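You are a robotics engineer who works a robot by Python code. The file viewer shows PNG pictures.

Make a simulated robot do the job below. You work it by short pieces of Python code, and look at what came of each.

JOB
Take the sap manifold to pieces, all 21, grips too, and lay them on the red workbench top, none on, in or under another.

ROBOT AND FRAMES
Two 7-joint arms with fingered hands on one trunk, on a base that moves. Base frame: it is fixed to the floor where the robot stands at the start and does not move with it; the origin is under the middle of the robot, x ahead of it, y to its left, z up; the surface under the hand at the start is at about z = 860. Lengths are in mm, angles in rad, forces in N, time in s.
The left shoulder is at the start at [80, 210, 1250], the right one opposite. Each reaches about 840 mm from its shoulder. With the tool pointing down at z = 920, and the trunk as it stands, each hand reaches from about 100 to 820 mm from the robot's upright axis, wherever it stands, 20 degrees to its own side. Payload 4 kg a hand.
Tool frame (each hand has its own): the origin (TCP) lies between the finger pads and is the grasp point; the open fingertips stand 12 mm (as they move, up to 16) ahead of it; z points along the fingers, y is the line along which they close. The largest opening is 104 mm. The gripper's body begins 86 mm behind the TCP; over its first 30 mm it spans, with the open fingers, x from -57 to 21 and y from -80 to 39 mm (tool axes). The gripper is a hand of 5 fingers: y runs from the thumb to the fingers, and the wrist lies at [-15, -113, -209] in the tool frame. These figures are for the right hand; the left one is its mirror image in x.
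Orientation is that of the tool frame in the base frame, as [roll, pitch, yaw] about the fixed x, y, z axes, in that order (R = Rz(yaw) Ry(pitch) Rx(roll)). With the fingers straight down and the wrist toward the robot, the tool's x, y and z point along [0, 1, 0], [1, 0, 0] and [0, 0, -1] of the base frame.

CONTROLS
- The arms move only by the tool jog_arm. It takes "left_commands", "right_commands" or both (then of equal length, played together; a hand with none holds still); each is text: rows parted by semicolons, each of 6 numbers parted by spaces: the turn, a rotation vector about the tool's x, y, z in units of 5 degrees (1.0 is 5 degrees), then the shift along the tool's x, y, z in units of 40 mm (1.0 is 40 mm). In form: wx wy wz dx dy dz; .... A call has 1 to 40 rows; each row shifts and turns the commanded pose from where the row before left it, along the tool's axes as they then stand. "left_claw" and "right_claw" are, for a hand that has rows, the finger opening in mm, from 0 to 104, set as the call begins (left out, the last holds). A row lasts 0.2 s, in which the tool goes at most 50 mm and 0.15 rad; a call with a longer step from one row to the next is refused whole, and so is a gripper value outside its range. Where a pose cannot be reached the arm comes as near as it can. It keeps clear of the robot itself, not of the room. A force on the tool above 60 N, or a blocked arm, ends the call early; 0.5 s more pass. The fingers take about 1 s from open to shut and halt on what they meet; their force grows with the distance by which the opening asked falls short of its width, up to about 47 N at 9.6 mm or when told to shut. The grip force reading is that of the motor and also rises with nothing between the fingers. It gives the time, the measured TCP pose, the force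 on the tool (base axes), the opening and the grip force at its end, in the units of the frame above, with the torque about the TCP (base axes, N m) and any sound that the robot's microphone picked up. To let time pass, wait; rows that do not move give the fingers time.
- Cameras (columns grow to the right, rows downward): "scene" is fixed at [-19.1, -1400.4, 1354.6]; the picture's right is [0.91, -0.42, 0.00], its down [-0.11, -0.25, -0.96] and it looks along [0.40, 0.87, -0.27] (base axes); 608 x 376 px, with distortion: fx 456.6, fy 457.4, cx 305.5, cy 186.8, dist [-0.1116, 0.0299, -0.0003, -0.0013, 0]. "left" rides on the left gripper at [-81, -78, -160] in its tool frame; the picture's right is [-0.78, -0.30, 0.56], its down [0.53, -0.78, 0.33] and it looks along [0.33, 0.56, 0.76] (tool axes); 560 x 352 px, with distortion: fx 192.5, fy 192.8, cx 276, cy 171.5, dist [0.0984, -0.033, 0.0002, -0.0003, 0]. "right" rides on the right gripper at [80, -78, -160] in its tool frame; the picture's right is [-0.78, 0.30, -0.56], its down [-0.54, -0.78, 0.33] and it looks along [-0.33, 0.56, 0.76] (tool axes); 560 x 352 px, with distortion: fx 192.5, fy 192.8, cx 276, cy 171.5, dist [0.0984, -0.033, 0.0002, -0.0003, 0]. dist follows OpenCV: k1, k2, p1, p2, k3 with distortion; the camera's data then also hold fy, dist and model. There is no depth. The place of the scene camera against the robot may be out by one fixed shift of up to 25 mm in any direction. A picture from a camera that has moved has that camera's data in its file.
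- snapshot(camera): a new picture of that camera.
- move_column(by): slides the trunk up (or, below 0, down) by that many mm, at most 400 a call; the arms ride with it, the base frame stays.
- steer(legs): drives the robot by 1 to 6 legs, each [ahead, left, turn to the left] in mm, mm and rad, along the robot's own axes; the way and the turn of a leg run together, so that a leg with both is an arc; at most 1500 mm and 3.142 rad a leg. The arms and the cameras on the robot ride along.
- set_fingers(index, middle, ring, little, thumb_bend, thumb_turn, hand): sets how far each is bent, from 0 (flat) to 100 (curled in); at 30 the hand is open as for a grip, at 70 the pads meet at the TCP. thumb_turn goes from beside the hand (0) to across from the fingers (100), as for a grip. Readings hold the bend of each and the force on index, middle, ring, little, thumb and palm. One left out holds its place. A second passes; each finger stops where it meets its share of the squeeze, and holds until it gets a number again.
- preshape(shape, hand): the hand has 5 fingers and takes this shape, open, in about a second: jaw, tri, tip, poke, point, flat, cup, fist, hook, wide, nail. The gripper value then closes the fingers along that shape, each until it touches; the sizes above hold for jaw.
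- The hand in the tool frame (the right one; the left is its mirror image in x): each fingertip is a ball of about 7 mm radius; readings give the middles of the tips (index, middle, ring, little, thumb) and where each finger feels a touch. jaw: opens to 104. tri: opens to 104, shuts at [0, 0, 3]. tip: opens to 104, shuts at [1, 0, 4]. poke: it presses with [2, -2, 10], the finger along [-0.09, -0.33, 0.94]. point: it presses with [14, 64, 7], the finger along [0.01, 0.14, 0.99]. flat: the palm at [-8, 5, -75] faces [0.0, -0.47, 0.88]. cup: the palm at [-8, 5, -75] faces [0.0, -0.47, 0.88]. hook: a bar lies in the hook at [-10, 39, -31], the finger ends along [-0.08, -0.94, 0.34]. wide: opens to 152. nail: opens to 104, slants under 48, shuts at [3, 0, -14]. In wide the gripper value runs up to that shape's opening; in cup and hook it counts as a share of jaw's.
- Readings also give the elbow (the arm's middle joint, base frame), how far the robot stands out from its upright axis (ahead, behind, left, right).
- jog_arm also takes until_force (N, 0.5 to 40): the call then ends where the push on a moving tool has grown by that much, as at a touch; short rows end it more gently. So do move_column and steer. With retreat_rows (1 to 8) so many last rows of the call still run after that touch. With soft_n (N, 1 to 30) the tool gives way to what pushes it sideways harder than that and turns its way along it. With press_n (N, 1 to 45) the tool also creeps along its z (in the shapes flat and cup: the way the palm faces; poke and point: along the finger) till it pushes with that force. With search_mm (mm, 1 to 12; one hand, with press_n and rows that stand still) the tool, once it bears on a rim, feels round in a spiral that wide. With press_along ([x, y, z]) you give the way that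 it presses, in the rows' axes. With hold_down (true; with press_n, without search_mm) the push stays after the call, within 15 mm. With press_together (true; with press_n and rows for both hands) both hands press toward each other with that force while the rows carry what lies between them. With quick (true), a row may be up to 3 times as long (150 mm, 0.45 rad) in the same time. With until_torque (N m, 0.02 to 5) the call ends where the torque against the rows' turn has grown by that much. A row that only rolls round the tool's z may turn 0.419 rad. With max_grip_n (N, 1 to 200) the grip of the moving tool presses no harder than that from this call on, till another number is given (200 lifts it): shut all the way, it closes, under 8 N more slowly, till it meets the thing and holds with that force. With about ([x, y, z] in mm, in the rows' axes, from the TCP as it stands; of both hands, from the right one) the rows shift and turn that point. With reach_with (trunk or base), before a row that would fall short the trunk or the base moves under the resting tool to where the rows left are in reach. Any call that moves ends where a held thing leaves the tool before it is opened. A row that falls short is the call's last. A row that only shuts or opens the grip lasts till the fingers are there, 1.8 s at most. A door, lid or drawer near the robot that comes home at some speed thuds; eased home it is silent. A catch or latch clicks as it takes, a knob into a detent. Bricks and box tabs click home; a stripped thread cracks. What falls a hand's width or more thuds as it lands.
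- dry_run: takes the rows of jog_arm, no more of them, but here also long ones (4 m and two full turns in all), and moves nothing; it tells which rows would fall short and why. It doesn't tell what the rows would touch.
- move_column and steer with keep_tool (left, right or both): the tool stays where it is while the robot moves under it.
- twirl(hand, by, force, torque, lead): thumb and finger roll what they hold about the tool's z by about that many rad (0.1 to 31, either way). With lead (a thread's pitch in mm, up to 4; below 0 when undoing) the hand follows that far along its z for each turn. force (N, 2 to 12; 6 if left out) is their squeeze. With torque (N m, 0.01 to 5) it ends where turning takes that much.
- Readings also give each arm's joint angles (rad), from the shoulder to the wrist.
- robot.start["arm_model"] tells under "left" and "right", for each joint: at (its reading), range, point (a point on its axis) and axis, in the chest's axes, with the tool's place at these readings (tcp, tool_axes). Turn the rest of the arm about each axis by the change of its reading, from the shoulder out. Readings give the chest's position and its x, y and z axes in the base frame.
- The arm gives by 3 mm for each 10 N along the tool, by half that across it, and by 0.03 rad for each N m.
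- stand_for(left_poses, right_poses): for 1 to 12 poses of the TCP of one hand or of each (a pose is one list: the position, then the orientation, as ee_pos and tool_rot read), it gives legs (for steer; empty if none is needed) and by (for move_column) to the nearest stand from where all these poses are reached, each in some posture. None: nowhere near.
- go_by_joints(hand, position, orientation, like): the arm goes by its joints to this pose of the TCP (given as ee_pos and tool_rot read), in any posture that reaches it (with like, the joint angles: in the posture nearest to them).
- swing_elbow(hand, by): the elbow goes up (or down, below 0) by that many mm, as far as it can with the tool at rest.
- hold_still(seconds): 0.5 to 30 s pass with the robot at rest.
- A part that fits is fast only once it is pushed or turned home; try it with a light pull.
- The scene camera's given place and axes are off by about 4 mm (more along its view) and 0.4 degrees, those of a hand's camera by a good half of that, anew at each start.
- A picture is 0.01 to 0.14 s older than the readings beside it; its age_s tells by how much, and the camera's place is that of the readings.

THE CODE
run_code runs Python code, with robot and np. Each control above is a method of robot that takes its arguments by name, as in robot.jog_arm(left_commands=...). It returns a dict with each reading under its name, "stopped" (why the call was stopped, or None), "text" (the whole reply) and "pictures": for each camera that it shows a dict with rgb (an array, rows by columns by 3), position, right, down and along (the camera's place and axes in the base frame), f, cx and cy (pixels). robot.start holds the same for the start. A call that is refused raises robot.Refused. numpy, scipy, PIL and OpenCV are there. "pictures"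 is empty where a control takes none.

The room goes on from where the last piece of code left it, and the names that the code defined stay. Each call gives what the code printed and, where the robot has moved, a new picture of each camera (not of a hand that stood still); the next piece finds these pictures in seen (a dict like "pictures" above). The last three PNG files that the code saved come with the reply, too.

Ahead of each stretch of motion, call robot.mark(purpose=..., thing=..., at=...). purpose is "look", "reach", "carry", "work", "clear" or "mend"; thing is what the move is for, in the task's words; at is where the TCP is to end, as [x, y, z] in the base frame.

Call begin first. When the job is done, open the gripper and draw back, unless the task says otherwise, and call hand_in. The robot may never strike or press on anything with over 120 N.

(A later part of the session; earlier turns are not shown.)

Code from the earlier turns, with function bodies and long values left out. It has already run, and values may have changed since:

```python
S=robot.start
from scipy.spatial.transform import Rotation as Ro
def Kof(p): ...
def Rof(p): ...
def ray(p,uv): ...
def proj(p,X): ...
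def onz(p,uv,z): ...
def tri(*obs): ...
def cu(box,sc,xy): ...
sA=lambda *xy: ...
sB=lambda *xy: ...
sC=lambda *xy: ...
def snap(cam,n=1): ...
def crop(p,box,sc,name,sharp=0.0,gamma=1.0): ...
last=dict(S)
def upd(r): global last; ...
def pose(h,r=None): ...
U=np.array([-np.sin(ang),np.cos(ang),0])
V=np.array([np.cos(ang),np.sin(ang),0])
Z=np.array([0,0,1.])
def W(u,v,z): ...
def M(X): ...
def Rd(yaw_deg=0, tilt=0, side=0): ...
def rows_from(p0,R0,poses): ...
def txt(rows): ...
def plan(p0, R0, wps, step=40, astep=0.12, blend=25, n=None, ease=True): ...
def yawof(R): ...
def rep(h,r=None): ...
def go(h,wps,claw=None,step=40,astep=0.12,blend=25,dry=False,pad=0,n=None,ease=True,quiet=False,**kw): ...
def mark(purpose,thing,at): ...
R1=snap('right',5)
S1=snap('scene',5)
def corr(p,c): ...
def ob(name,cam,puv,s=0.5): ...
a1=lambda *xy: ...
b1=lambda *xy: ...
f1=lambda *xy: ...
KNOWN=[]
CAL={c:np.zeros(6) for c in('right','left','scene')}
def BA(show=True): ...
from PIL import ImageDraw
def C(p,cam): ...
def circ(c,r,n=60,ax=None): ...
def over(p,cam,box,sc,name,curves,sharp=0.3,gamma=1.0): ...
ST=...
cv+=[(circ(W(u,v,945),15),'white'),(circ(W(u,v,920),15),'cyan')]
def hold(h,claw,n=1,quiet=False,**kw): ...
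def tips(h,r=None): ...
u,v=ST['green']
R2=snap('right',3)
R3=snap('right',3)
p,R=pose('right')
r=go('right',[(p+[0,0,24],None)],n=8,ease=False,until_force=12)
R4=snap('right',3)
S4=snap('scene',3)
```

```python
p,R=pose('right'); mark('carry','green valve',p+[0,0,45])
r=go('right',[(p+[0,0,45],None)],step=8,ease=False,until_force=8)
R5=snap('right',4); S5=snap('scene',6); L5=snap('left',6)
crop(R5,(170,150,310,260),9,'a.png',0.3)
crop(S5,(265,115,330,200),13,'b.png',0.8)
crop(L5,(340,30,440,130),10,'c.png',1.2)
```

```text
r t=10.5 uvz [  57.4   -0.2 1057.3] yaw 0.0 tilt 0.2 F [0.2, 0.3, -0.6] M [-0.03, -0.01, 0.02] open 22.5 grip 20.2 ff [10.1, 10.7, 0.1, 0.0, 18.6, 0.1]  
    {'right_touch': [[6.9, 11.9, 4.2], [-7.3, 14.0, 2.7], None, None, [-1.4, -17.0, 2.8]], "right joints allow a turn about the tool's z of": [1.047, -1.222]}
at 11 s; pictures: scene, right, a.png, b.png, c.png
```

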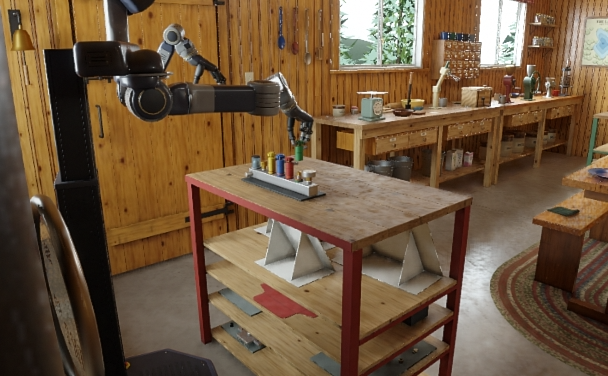

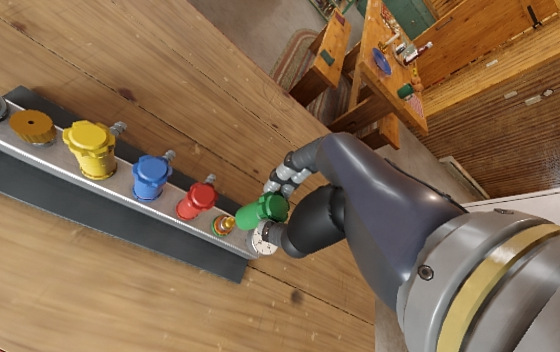

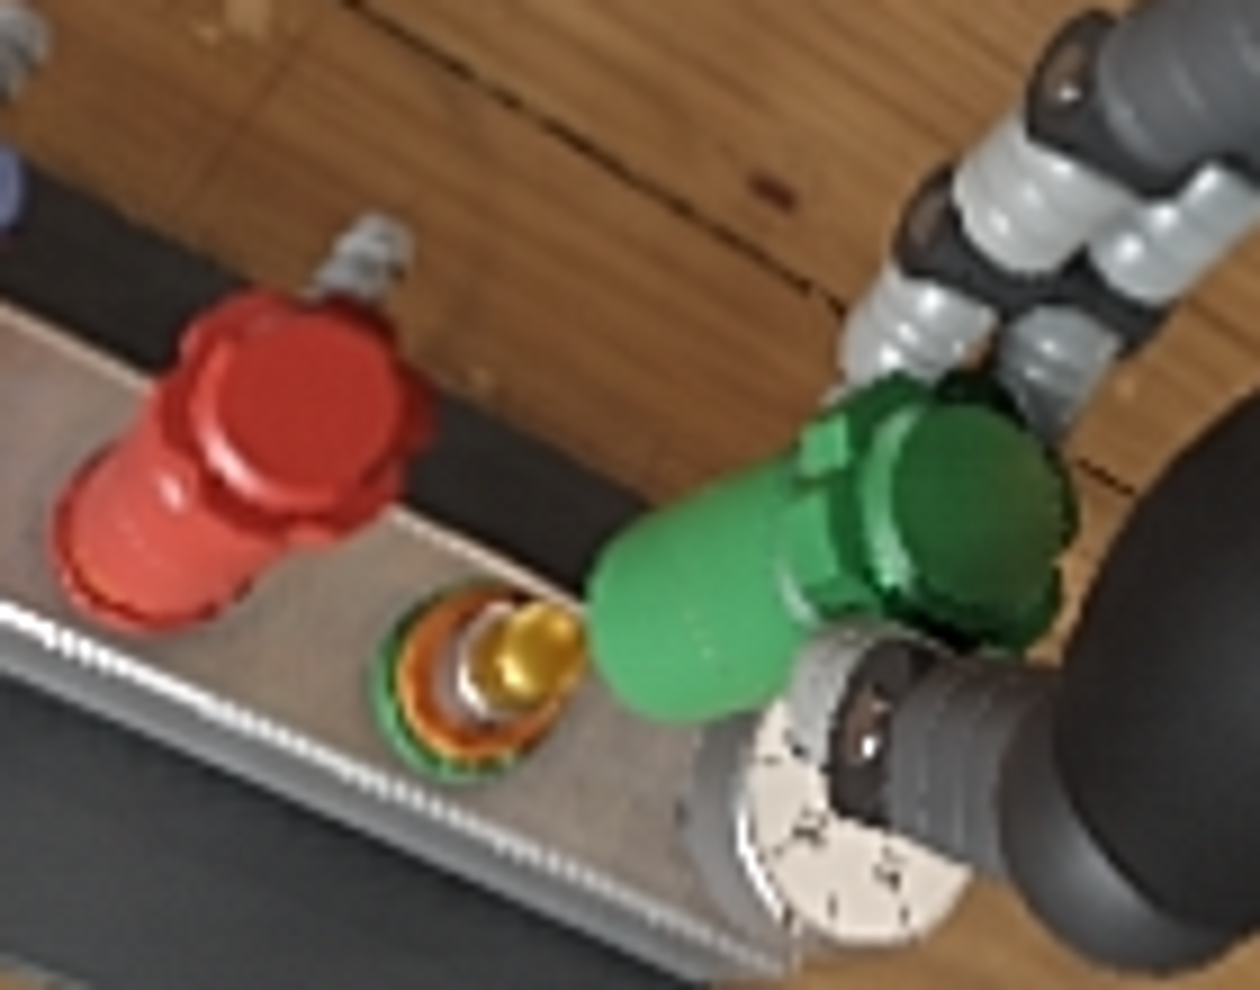

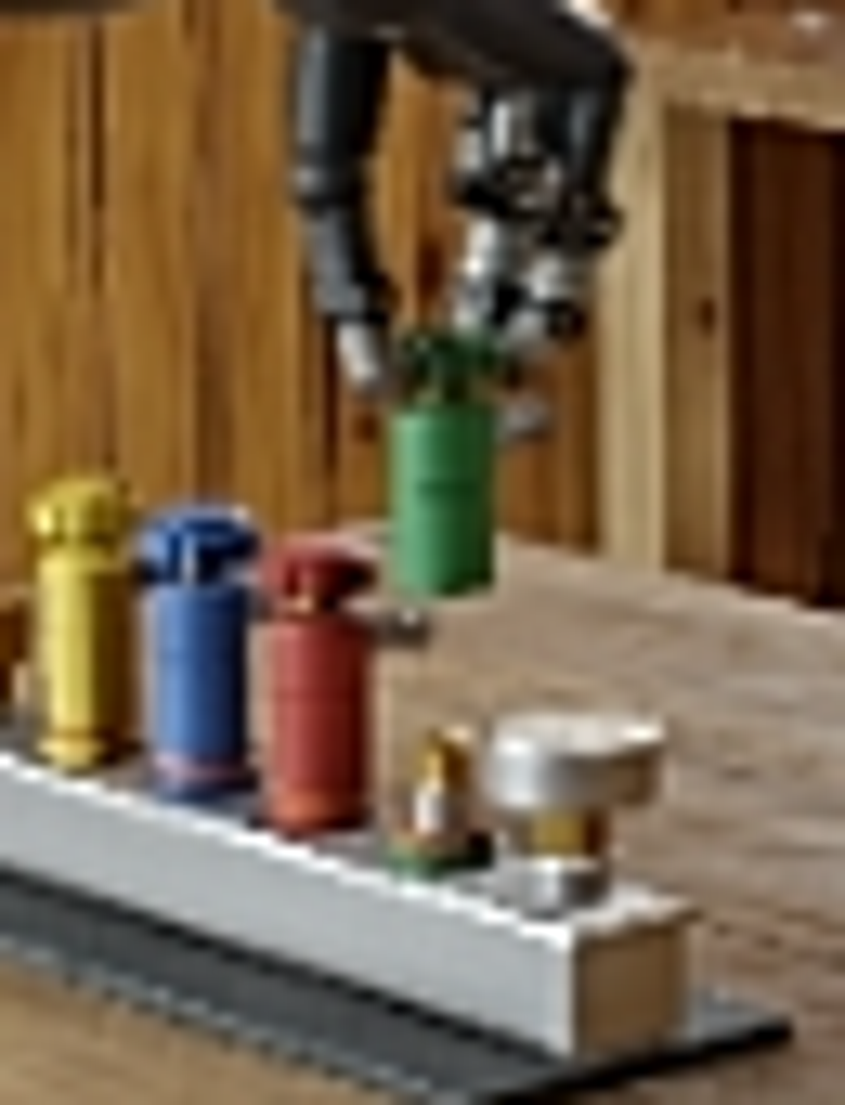

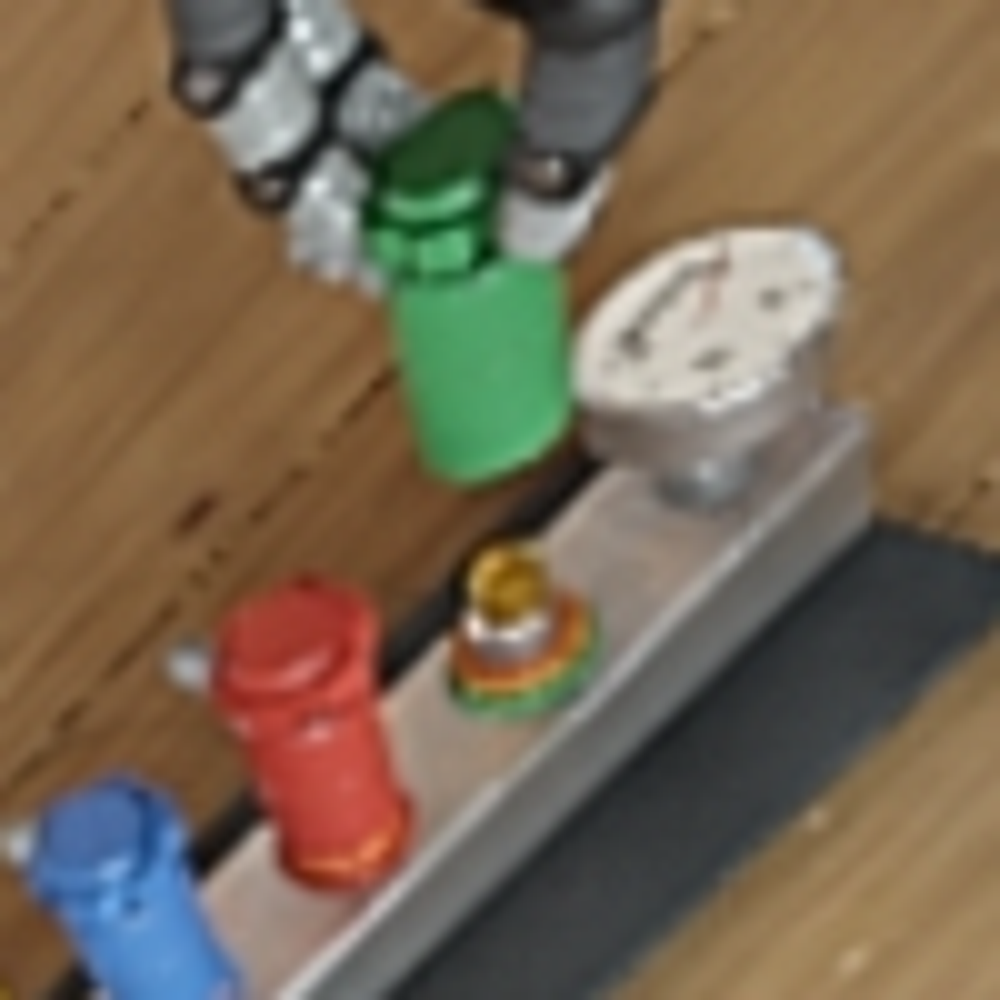

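```python
p,R=pose('right'); m=M(p); print(m)
u,v=ST['green']
cv=[(circ(W(m[0],m[1]-1,m[2]+5),13),'white'),(circ(W(m[0],m[1]-1,m[2]-16),15),'cyan'),(circ(W(m[0],m[1]-1,m[2]-72),15),'magenta'),
 (circ(W(u,v,910),16),'white'),(circ(W(u,v,914),14),'black'),(circ(W(u,v,928),8),'cyan'),(circ(W(u,v,944),6),'red')]
over(R5,'right',(190,170,310,260),10,'a.png',cv)
over(S5,'scene',(280,125,325,195),16,'b.png',cv,0.8)
over(L5,'left',(360,30,430,110),12,'c.png',cv,1.2)
def Rs(th,pitch=0):
    # left hand from the side: x down, z toward -U turned th toward V
    t=np.radians(th); z=-np.cos(t)*U+np.sin(t)*V; x=-Z; y=np.cross(z,x)
    return np.array([x,y,z]).T@Ro.from_rotvec([0,np.radians(pitch),0]).as_matrix()
H=W(110,-70,1110)
for th in(15,30,45):
    Rl=Rs(th,5); g=H+[0,0,-50]
    print(th,Rl[:,2]); r=go('left',[(g-Rl[:,2]*90,Rl)],dry=True)
```

```text
[  57.4   -0.2 1057.3]
15 [ 0.5 -0.9 -0.1]
14 every row is in reach
left fingertips at the last pose, as now bent (base frame): [[548.0, 237.0, 1074.0], [549.0, 238.0, 1057.0], [547.0, 243.0, 1041.0], [534.0, 259.0, 1027.0], [447.0, 178.0, 1068.0]]
30 [ 0.7 -0.7 -0.1]
15 every row is in reach
left fingertips at the last pose, as now bent (base frame): [[521.0, 235.0, 1074.0], [521.0, 236.0, 1057.0], [518.0, 241.0, 1041.0], [502.0, 252.0, 1027.0], [439.0, 152.0, 1068.0]]
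45 [ 0.9 -0.5 -0.1]
16 every row is in reach
left fingertips at the last pose, as now bent (base frame): [[496.0, 226.0, 1074.0], [496.0, 227.0, 1057.0], [492.0, 230.0, 1041.0], [473.0, 238.0, 1027.0], [438.0, 124.0, 1068.0]]
at 11 s; pictures: scene, a.png, b.png, c.png
```

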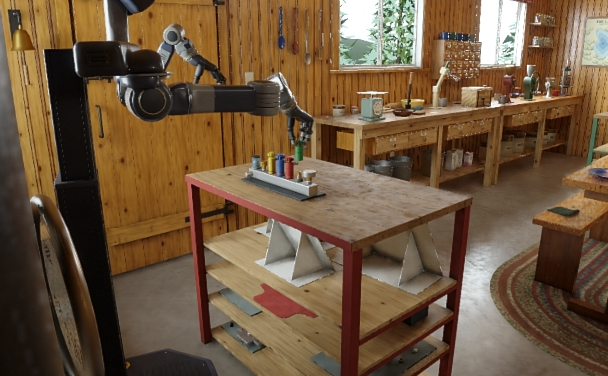

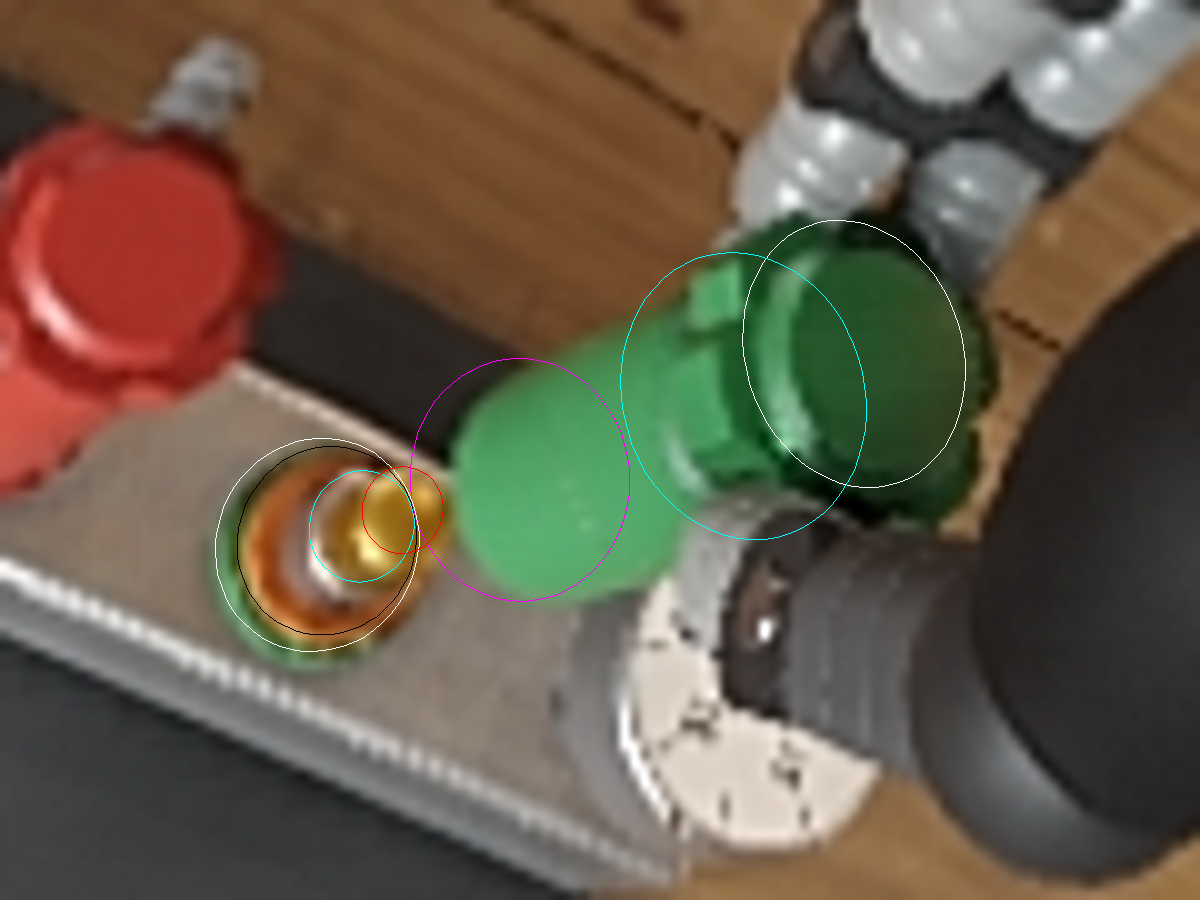

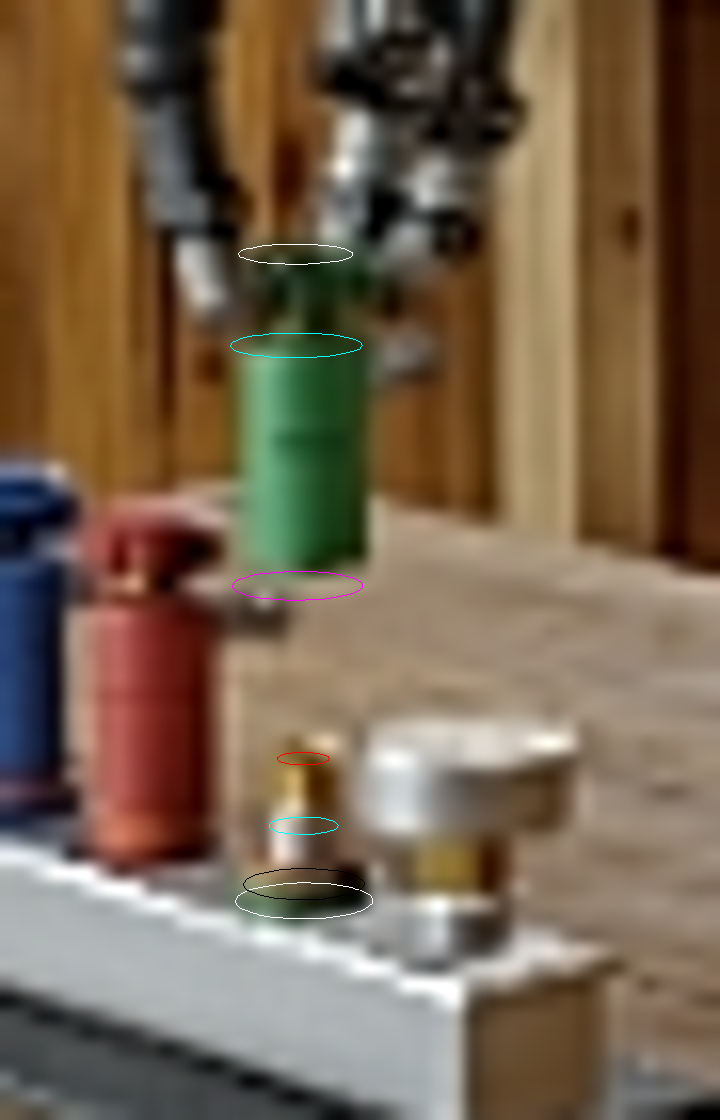

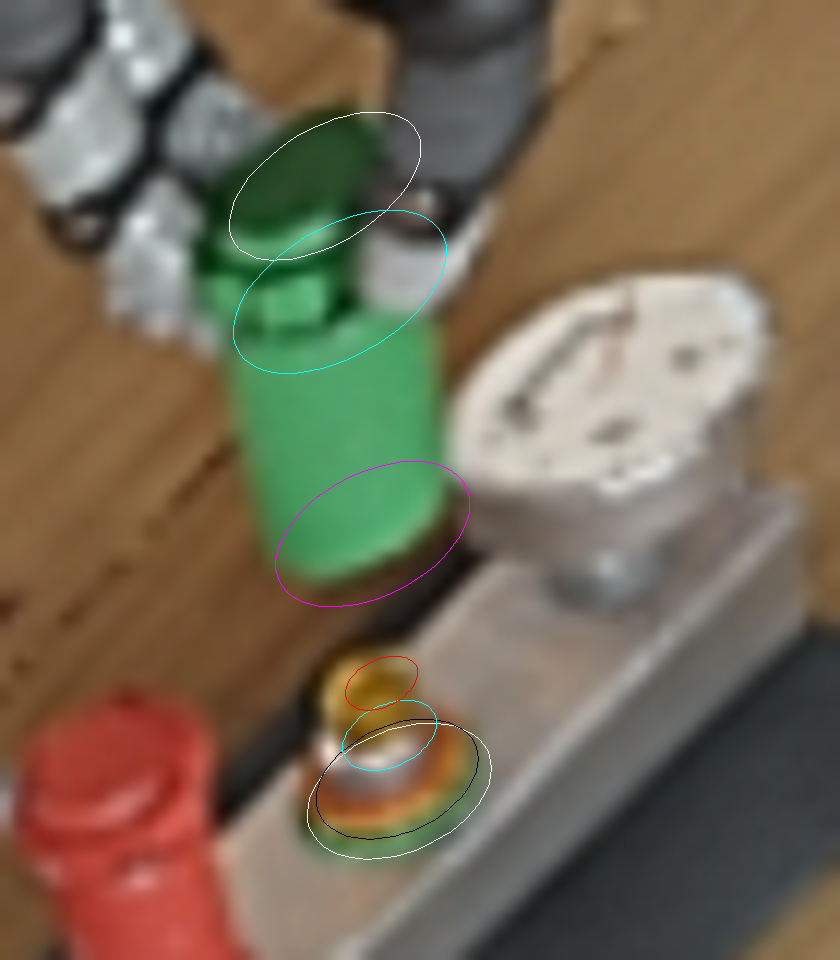

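```python
def go2(wl,wr,lclaw=None,rclaw=None,step=40,astep=0.12,blend=25,dry=False,n=None,**kw):
    pl,Rl=pose('left'); pr,Rr=pose('right')
    n=n or max(len(plan(pl,Rl,wl,step,astep,blend)),len(plan(pr,Rr,wr,step,astep,blend)))
    a={'left_commands':txt(rows_from(pl,Rl,plan(pl,Rl,wl,step,astep,blend,n))),'right_commands':txt(rows_from(pr,Rr,plan(pr,Rr,wr,step,astep,blend,n)))}
    if dry:
        r=robot.dry_run(**a); print(n,r['text']); return r
    if lclaw is not None: a['left_claw']=float(lclaw)
    if rclaw is not None: a['right_claw']=float(rclaw)
    r=upd(robot.jog_arm(**a,**kw)); rep('left',r); rep('right',r); return r
def rep(h,r=None):
    r=r or last; p,R=pose(h,r)
    print(h[0],'t=%.1f'%r['time_s'],'uvz',M(p),'yaw %.1f'%yawof(R),'tilt %.1f'%np.degrees(np.arccos(np.clip(-R[2,2],-1,1))),'F',r.get(h+'_mean force') if (r is not last and h+'_mean force' in r) else r[h+'_contact_force'],'open',r[h+'_opening'],'grip',r[h+'_grip_force'],'ff',r[h+'_finger forces'],('STOP: '+str(r['stopped'])) if r['stopped'] else '')
    if r is not last:
        extra={k:v for k,v in r.items() if k not in S and 'joints allow' not in k and 'mean force' not in k and not k.startswith('left_' if h=='right' else 'right_')}
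        if extra: print('   ',extra)
H=W(110,-70,1110); RL=Rs(30,5); gL=H+[0,0,-48]
r=go2([(gL-RL[:,2]*70,RL)],[(H,Rd(0))],dry=True)
if 'every row is in reach' in r['text']:
    mark('reach','green valve body',gL)
    upd(robot.preshape(shape='tri',hand='left'))
    r=go2([(gL-RL[:,2]*70,RL)],[(H,Rd(0))],lclaw=62)
    print(r['left_joint angles'],r['left_elbow'])
    L6=snap('left',4); R6=snap('right',3)
    crop(L6,(150,60,400,260),5,'a.png',1.0)
```

```text
15 every row is in reach
left fingertips at the last pose, as now bent (base frame): [[536.0, 221.0, 1075.0], [536.0, 222.0, 1057.0], [533.0, 227.0, 1041.0], [516.0, 239.0, 1028.0], [453.0, 138.0, 1068.0]]
right fingertips at the last pose, as now bent (base frame): [[556.0, 149.0, 1106.0], [563.0, 133.0, 1107.0], [547.0, 111.0, 1176.0], [549.0, 99.0, 1181.0], [522.0, 130.0, 1107.0]]
l t=15.5 uvz [ 168.7 -107.  1069.4] yaw 29.9 tilt 84.9 F [-1.2, -0.3, -0.1] open 60.9 grip 0.1 ff [0.0, 0.1, 0.1, 0.1, 0.0, 0.1] 
r t=15.5 uvz [ 109.5  -70.  1109.9] yaw 0.0 tilt 0.2 F [-0.3, 1.0, -0.3] open 21.5 grip 19.9 ff [9.6, 9.9, 0.0, 0.0, 17.4, 0.0] 
    {'right_touch': [[6.6, 12.4, 4.5], [-6.7, 13.5, 3.2], None, None, [-0.3, -17.7, 3.5]]}
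[1.403, -0.503, -0.878, 2.129, 0.901, -0.838, 0.284] [38.8, 59.8, 992.6]
at 16 s; pictures: scene, right, left, a.png
```

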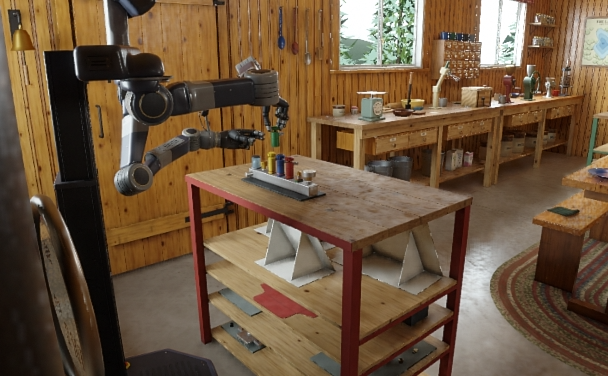

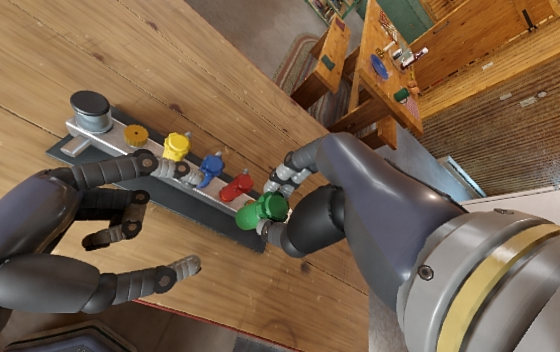

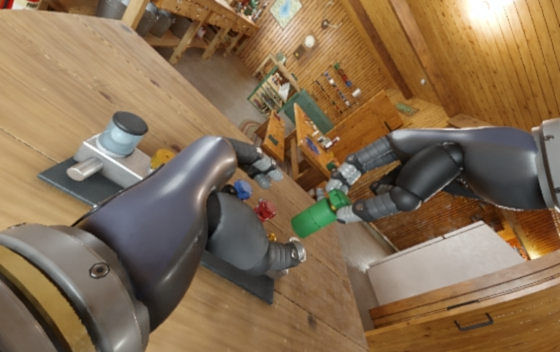

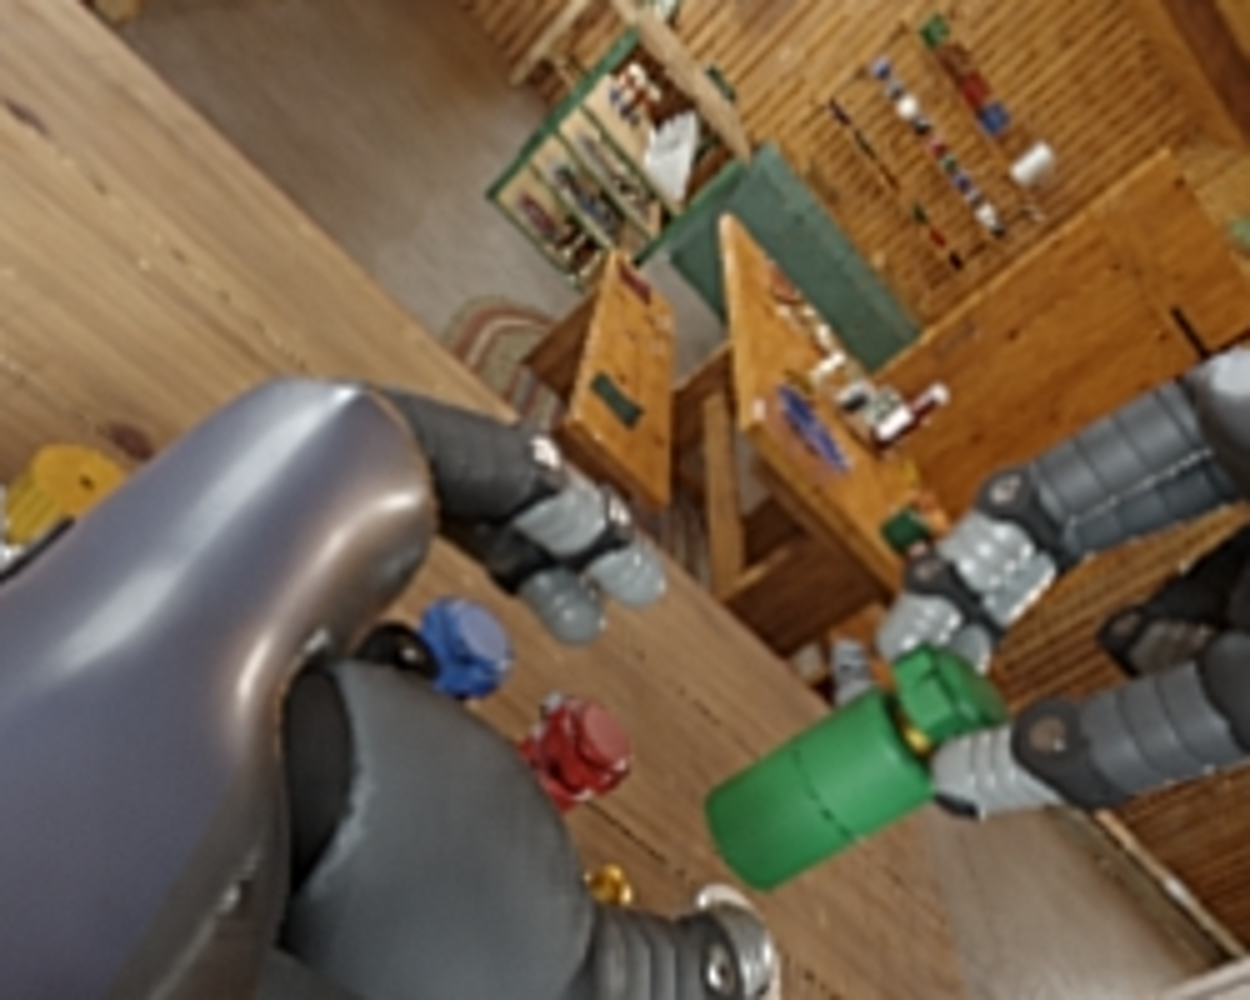

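```python
def tcirc(h,c,r,n=60,rr=None):
    p,R=pose(h,rr); t=np.linspace(0,2*np.pi,n+1)
    return p+(np.array(c,float)+r*np.stack([np.cos(t),np.sin(t),0*t],1))@R.T
cv=[(tcirc('right',(0,-1,-5),13),'white'),(tcirc('right',(0,-1,16),15),'cyan'),(tcirc('right',(0,-1,67),15),'magenta')]
for h in('left','right'):
    p,R=pose(h)
    for t in last[h+'_fingertips']: cv.append((np.array([p+R@t]),'red'))
over(L6,'left',(240,150,380,280),8,'a.png',cv,1.0)
over(R6,'right',(140,140,320,290),7,'b.png',cv)
crop(L6,(30,90,190,220),8,'c.png',1.2)
```

```text
at 16 s; pictures: a.png, b.png, c.png
```

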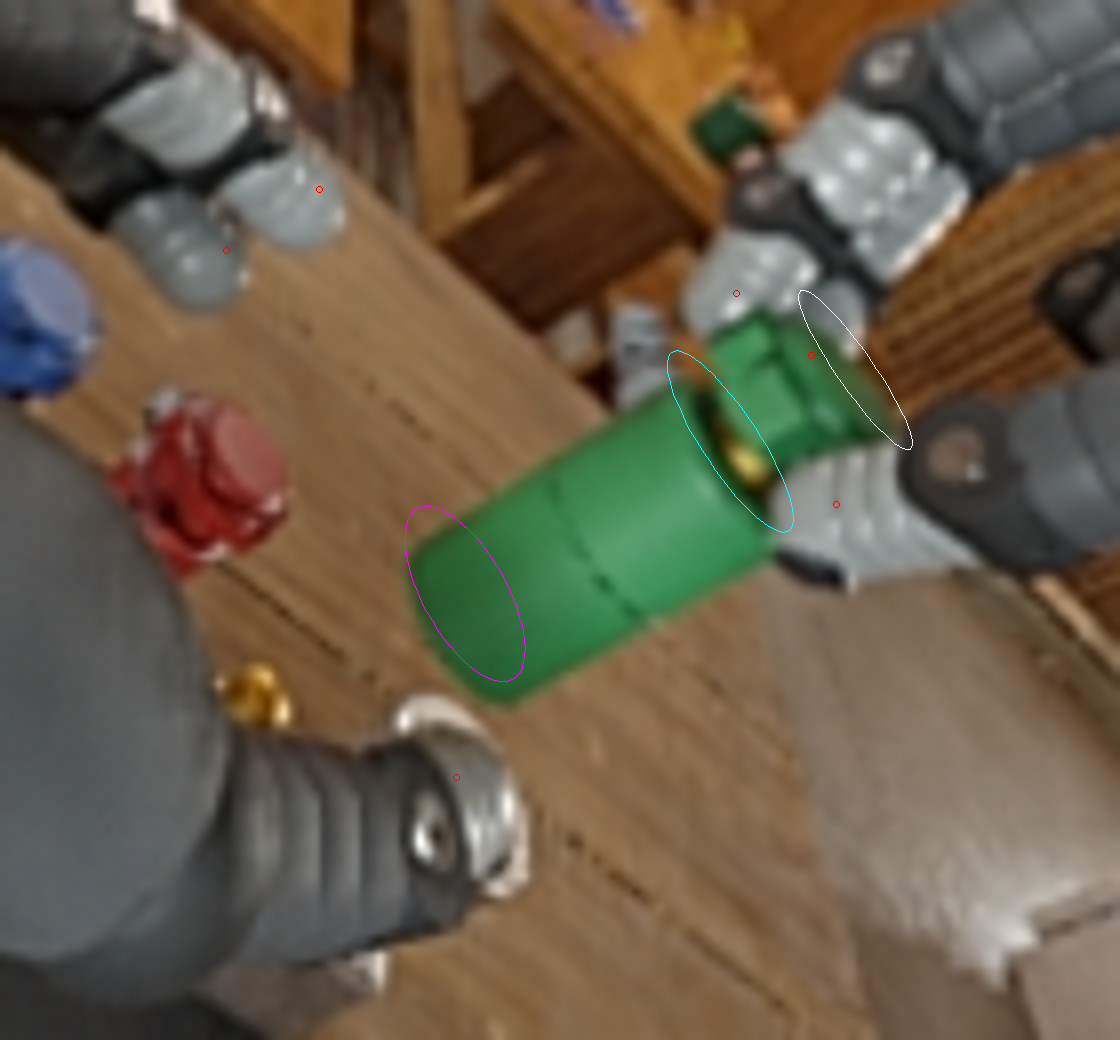

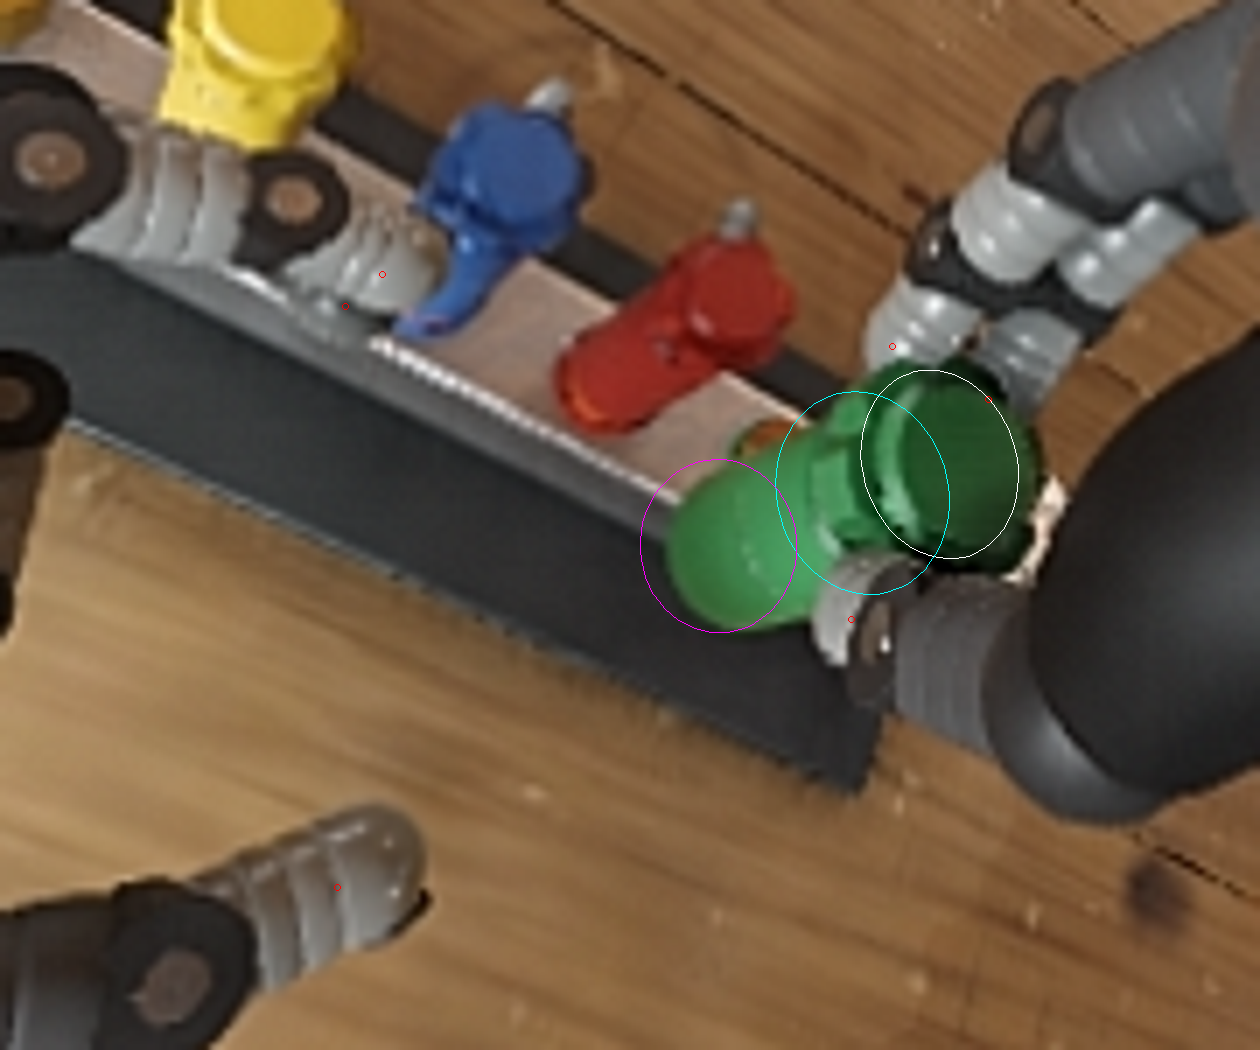

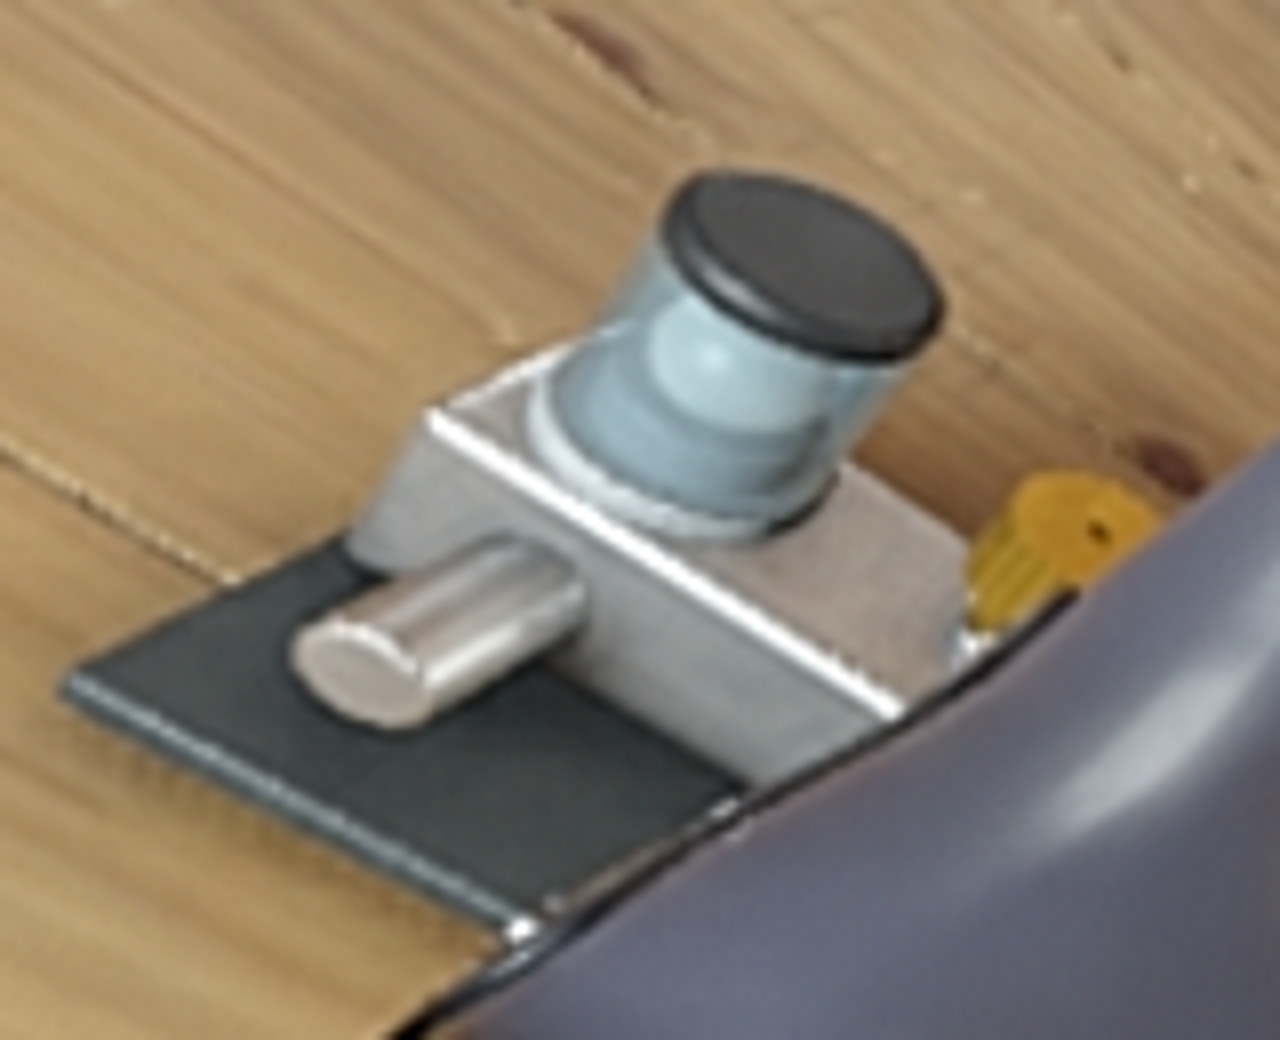

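```python
aL=lambda *xy:np.array(cu((240,150),8,xy))
p,R=pose('left'); ft=np.array(last['left_fingertips'])
KNOWN+=[('left',L6,p+R@ft[0],aL(297,205),.7),('left',L6,p+R@ft[1],aL(198,265),.7)]
p,R=pose('right'); ft=np.array(last['right_fingertips'])
KNOWN+=[('left',L6,p+R@ft[0],aL(722,300),1.0)]
c6=lambda *xy:(L6,cu((30,90),8,xy))
ob('bowl','left',c6(808,258),.7); ob('plateNL','left',c6(62,684),.7); ob('knurl','left',c6(1098,529),.5); ob('k1','left',c6(1165,462),.8)
ob('red','left',(L6,aL(243,452)),.7)
PT=BA()
p,R=pose('right'); gL=p+R@np.array([-2,-1,48])
mark('reach','green valve body',gL)
r=go('left',[(gL,RL)],step=25)
r=hold('left',0,max_grip_n=35)
rep('right')
L7=snap('left',3); crop(L7,(220,130,380,280),7,'a.png',1.0)
```

```text
right [0.76, 3.21, 0.59, 0.1, -0.06, 0.17]
left [0.86, -1.22, 5.43, -0.15, 0.05, -0.42]
scene [-7.1, 4.01, -5.76, 0.0, -0.19, 0.0]
gauge [  0.8   1.6 955.8] [0.5, 0.4, 0.3, 3.5]
green [ 57.4   0.7 991.8] [0.3, 0.5, 0.6, 0.8]
red [112.8  -0.6 992.1] [0.4, 0.2, 0.7, 0.2, 0.2]
blue [168.6  -0.7 991.9] [0.2, 0.3, 0.2, 0.1]
yel [223.6  -2.2 994.6] [0.8, 0.4, 0.4, 0.1]
knurl [280.3  -0.9 946.4] [0.4, 0.1, 0.2, 0.0, 0.2]
plateNR [-26.2 -57.2 865.1] [0.1, 0.3, 0.5, 0.9]
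barNRtop [-22.7 -17.  906.6] [0.3, 0.6, 0.3]
plateFL [364.8  59.4 863.8] [0.2, 0.3]
bowl [336.1  -2.8 958.5] [0.4, 0.2, 0.1]
plateNL [361.3 -60.2 863. ] [0.4, 0.5, 0.3]
k1 [289.9 137.3 859.4] [0.7, 0.9, 0.3, 0.9]
k2 [ 27.9 150.8 860.1] [0.1, 0.0, 0.1]
k3 [ 33.  304.  859.8] [0.2, 0.3]
[array([-0.1, -0.8]), array([ 0.1, -0.9]), array([ 0. , -0.3]), array([0.6, 0. ]), array([0.1, 1. ])]
l t=17.5 uvz [ 109.   -68.8 1061.3] yaw 29.9 tilt 84.9 F [0.6, 0.2, -0.6] open 61.0 grip 0.0 ff [0.0, 0.0, 0.1, 0.0, 0.0, 0.0] 
l t=19.4 uvz [ 107.1  -67.9 1061.3] yaw 29.9 tilt 84.9 F [0.08, 0.08, 0.11] open 19.9 grip 34.7 ff [10.1, 8.7, 0.0, 0.0, 19.0, 0.0] 
    {'left_touch': [[-8.7, 10.7, 4.1], [8.7, 10.0, 3.3], None, None, [-0.3, -15.6, 3.4]]}
r t=19.4 uvz [ 109.3  -70.2 1110.1] yaw 0.0 tilt 0.2 F [0.5, 0.3, -0.9] open 21.4 grip 20.3 ff [9.9, 9.8, 0.1, 0.0, 17.0, 0.1]
at 19 s; pictures: scene, left, a.png
```

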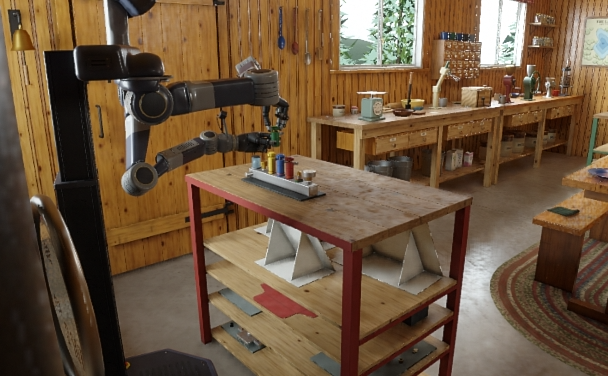

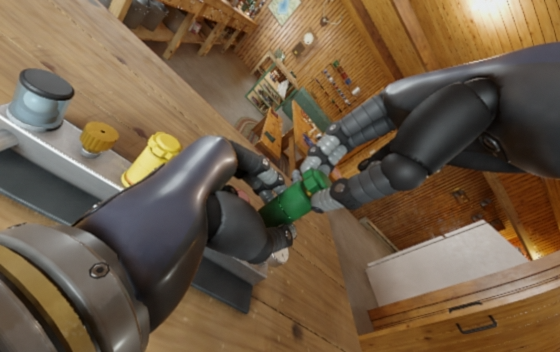

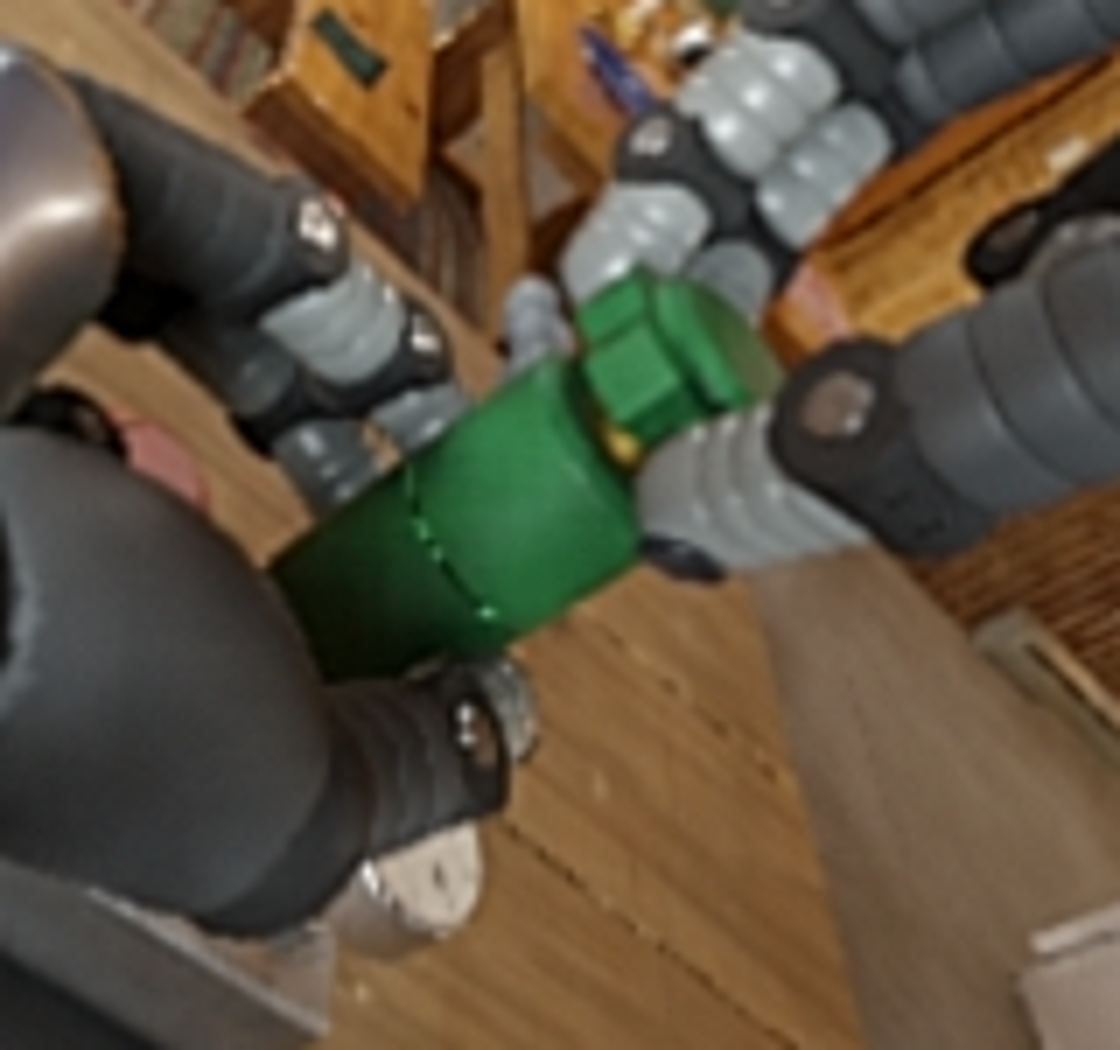

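```python
p,R=pose('right'); mark('work','green valve grip',p+[0,0,24])
r=go('right',[(p+[0,0,24],None)],n=8,ease=False,until_force=18,max_grip_n=35,claw=0)
rep('left')
L7=snap('left',3); crop(L7,(220,130,380,280),7,'a.png',1.0)
```

```text
r t=21.6 uvz [ 108.7  -69.8 1135.1] yaw 0.0 tilt 0.1 F [-0.2, -1.1, 0.0] open 15.7 grip 27.8 ff [9.7, 22.9, 0.0, 0.0, 17.4, 0.2] 
    {'right_touch': [[1.6, -1.7, -0.2], [-10.5, 23.3, 5.3], None, None, [-4.1, -7.3, 2.0]], 'heard': 'pop'}
l t=21.6 uvz [ 107.2  -67.9 1061.3] yaw 29.9 tilt 84.9 F [-0.5, -0.3, 0.3] open 14.8 grip 34.5 ff [17.9, 15.7, 0.0, 0.1, 33.6, 0.0]
at 22 s; pictures: scene, right, left, a.png
```

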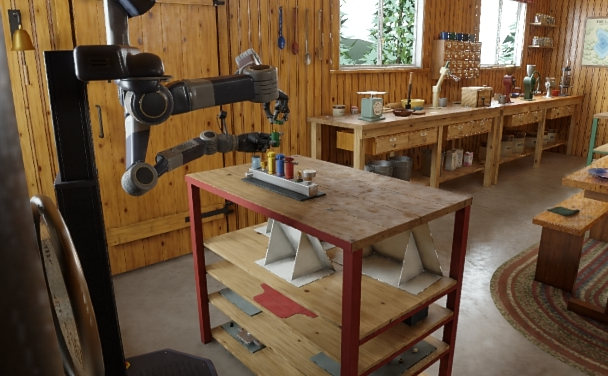

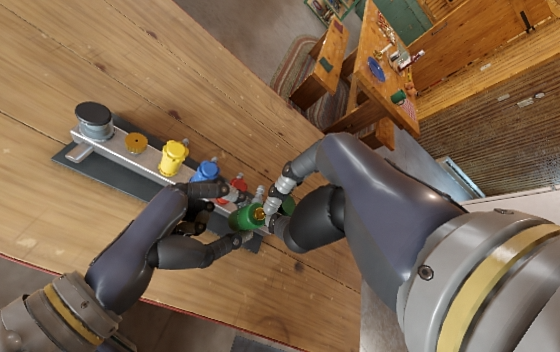

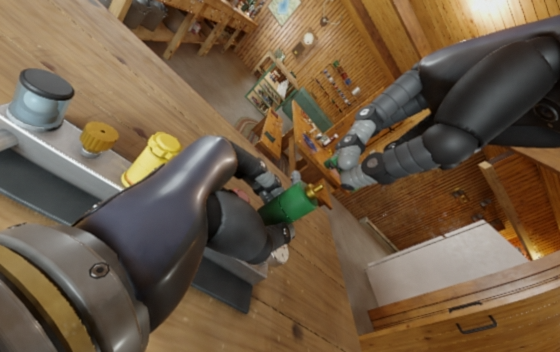

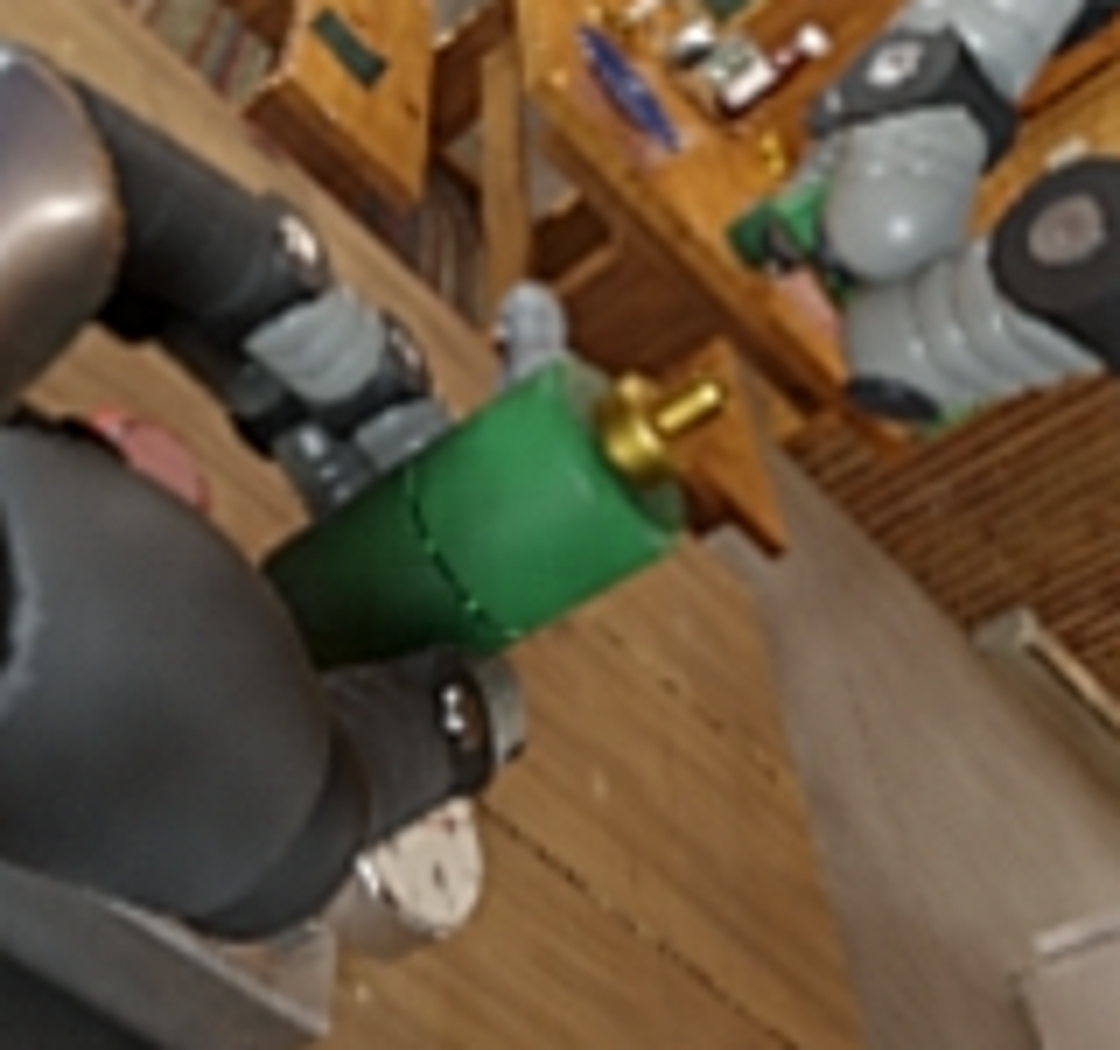

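```python
print(last['right_fingertips'],last['right_bend'])
R7=snap('right',4); S7=snap('scene',6)
cv=[]
p,R=pose('right')
for t in last['right_fingertips']: cv.append((np.array([p+R@t]),'red'))
over(R7,'right',(220,150,330,260),10,'a.png',cv,0.4,0.7)
over(S7,'scene',(245,90,305,160),14,'b.png',cv,0.8,0.7)
over(L7,'left',(300,120,400,210),11,'c.png',cv,1.0,0.8)
```

```text
[[4.9, -5.9, -3.5], [-10.5, 26.4, 6.9], [-25.1, -4.0, -66.4], [-36.3, -5.2, -70.9], [-4.0, -13.3, 1.0]] [76.0, 54.0, 100.0, 100.0, 63.0, 100.0]
at 22 s; pictures: a.png, b.png, c.png
```

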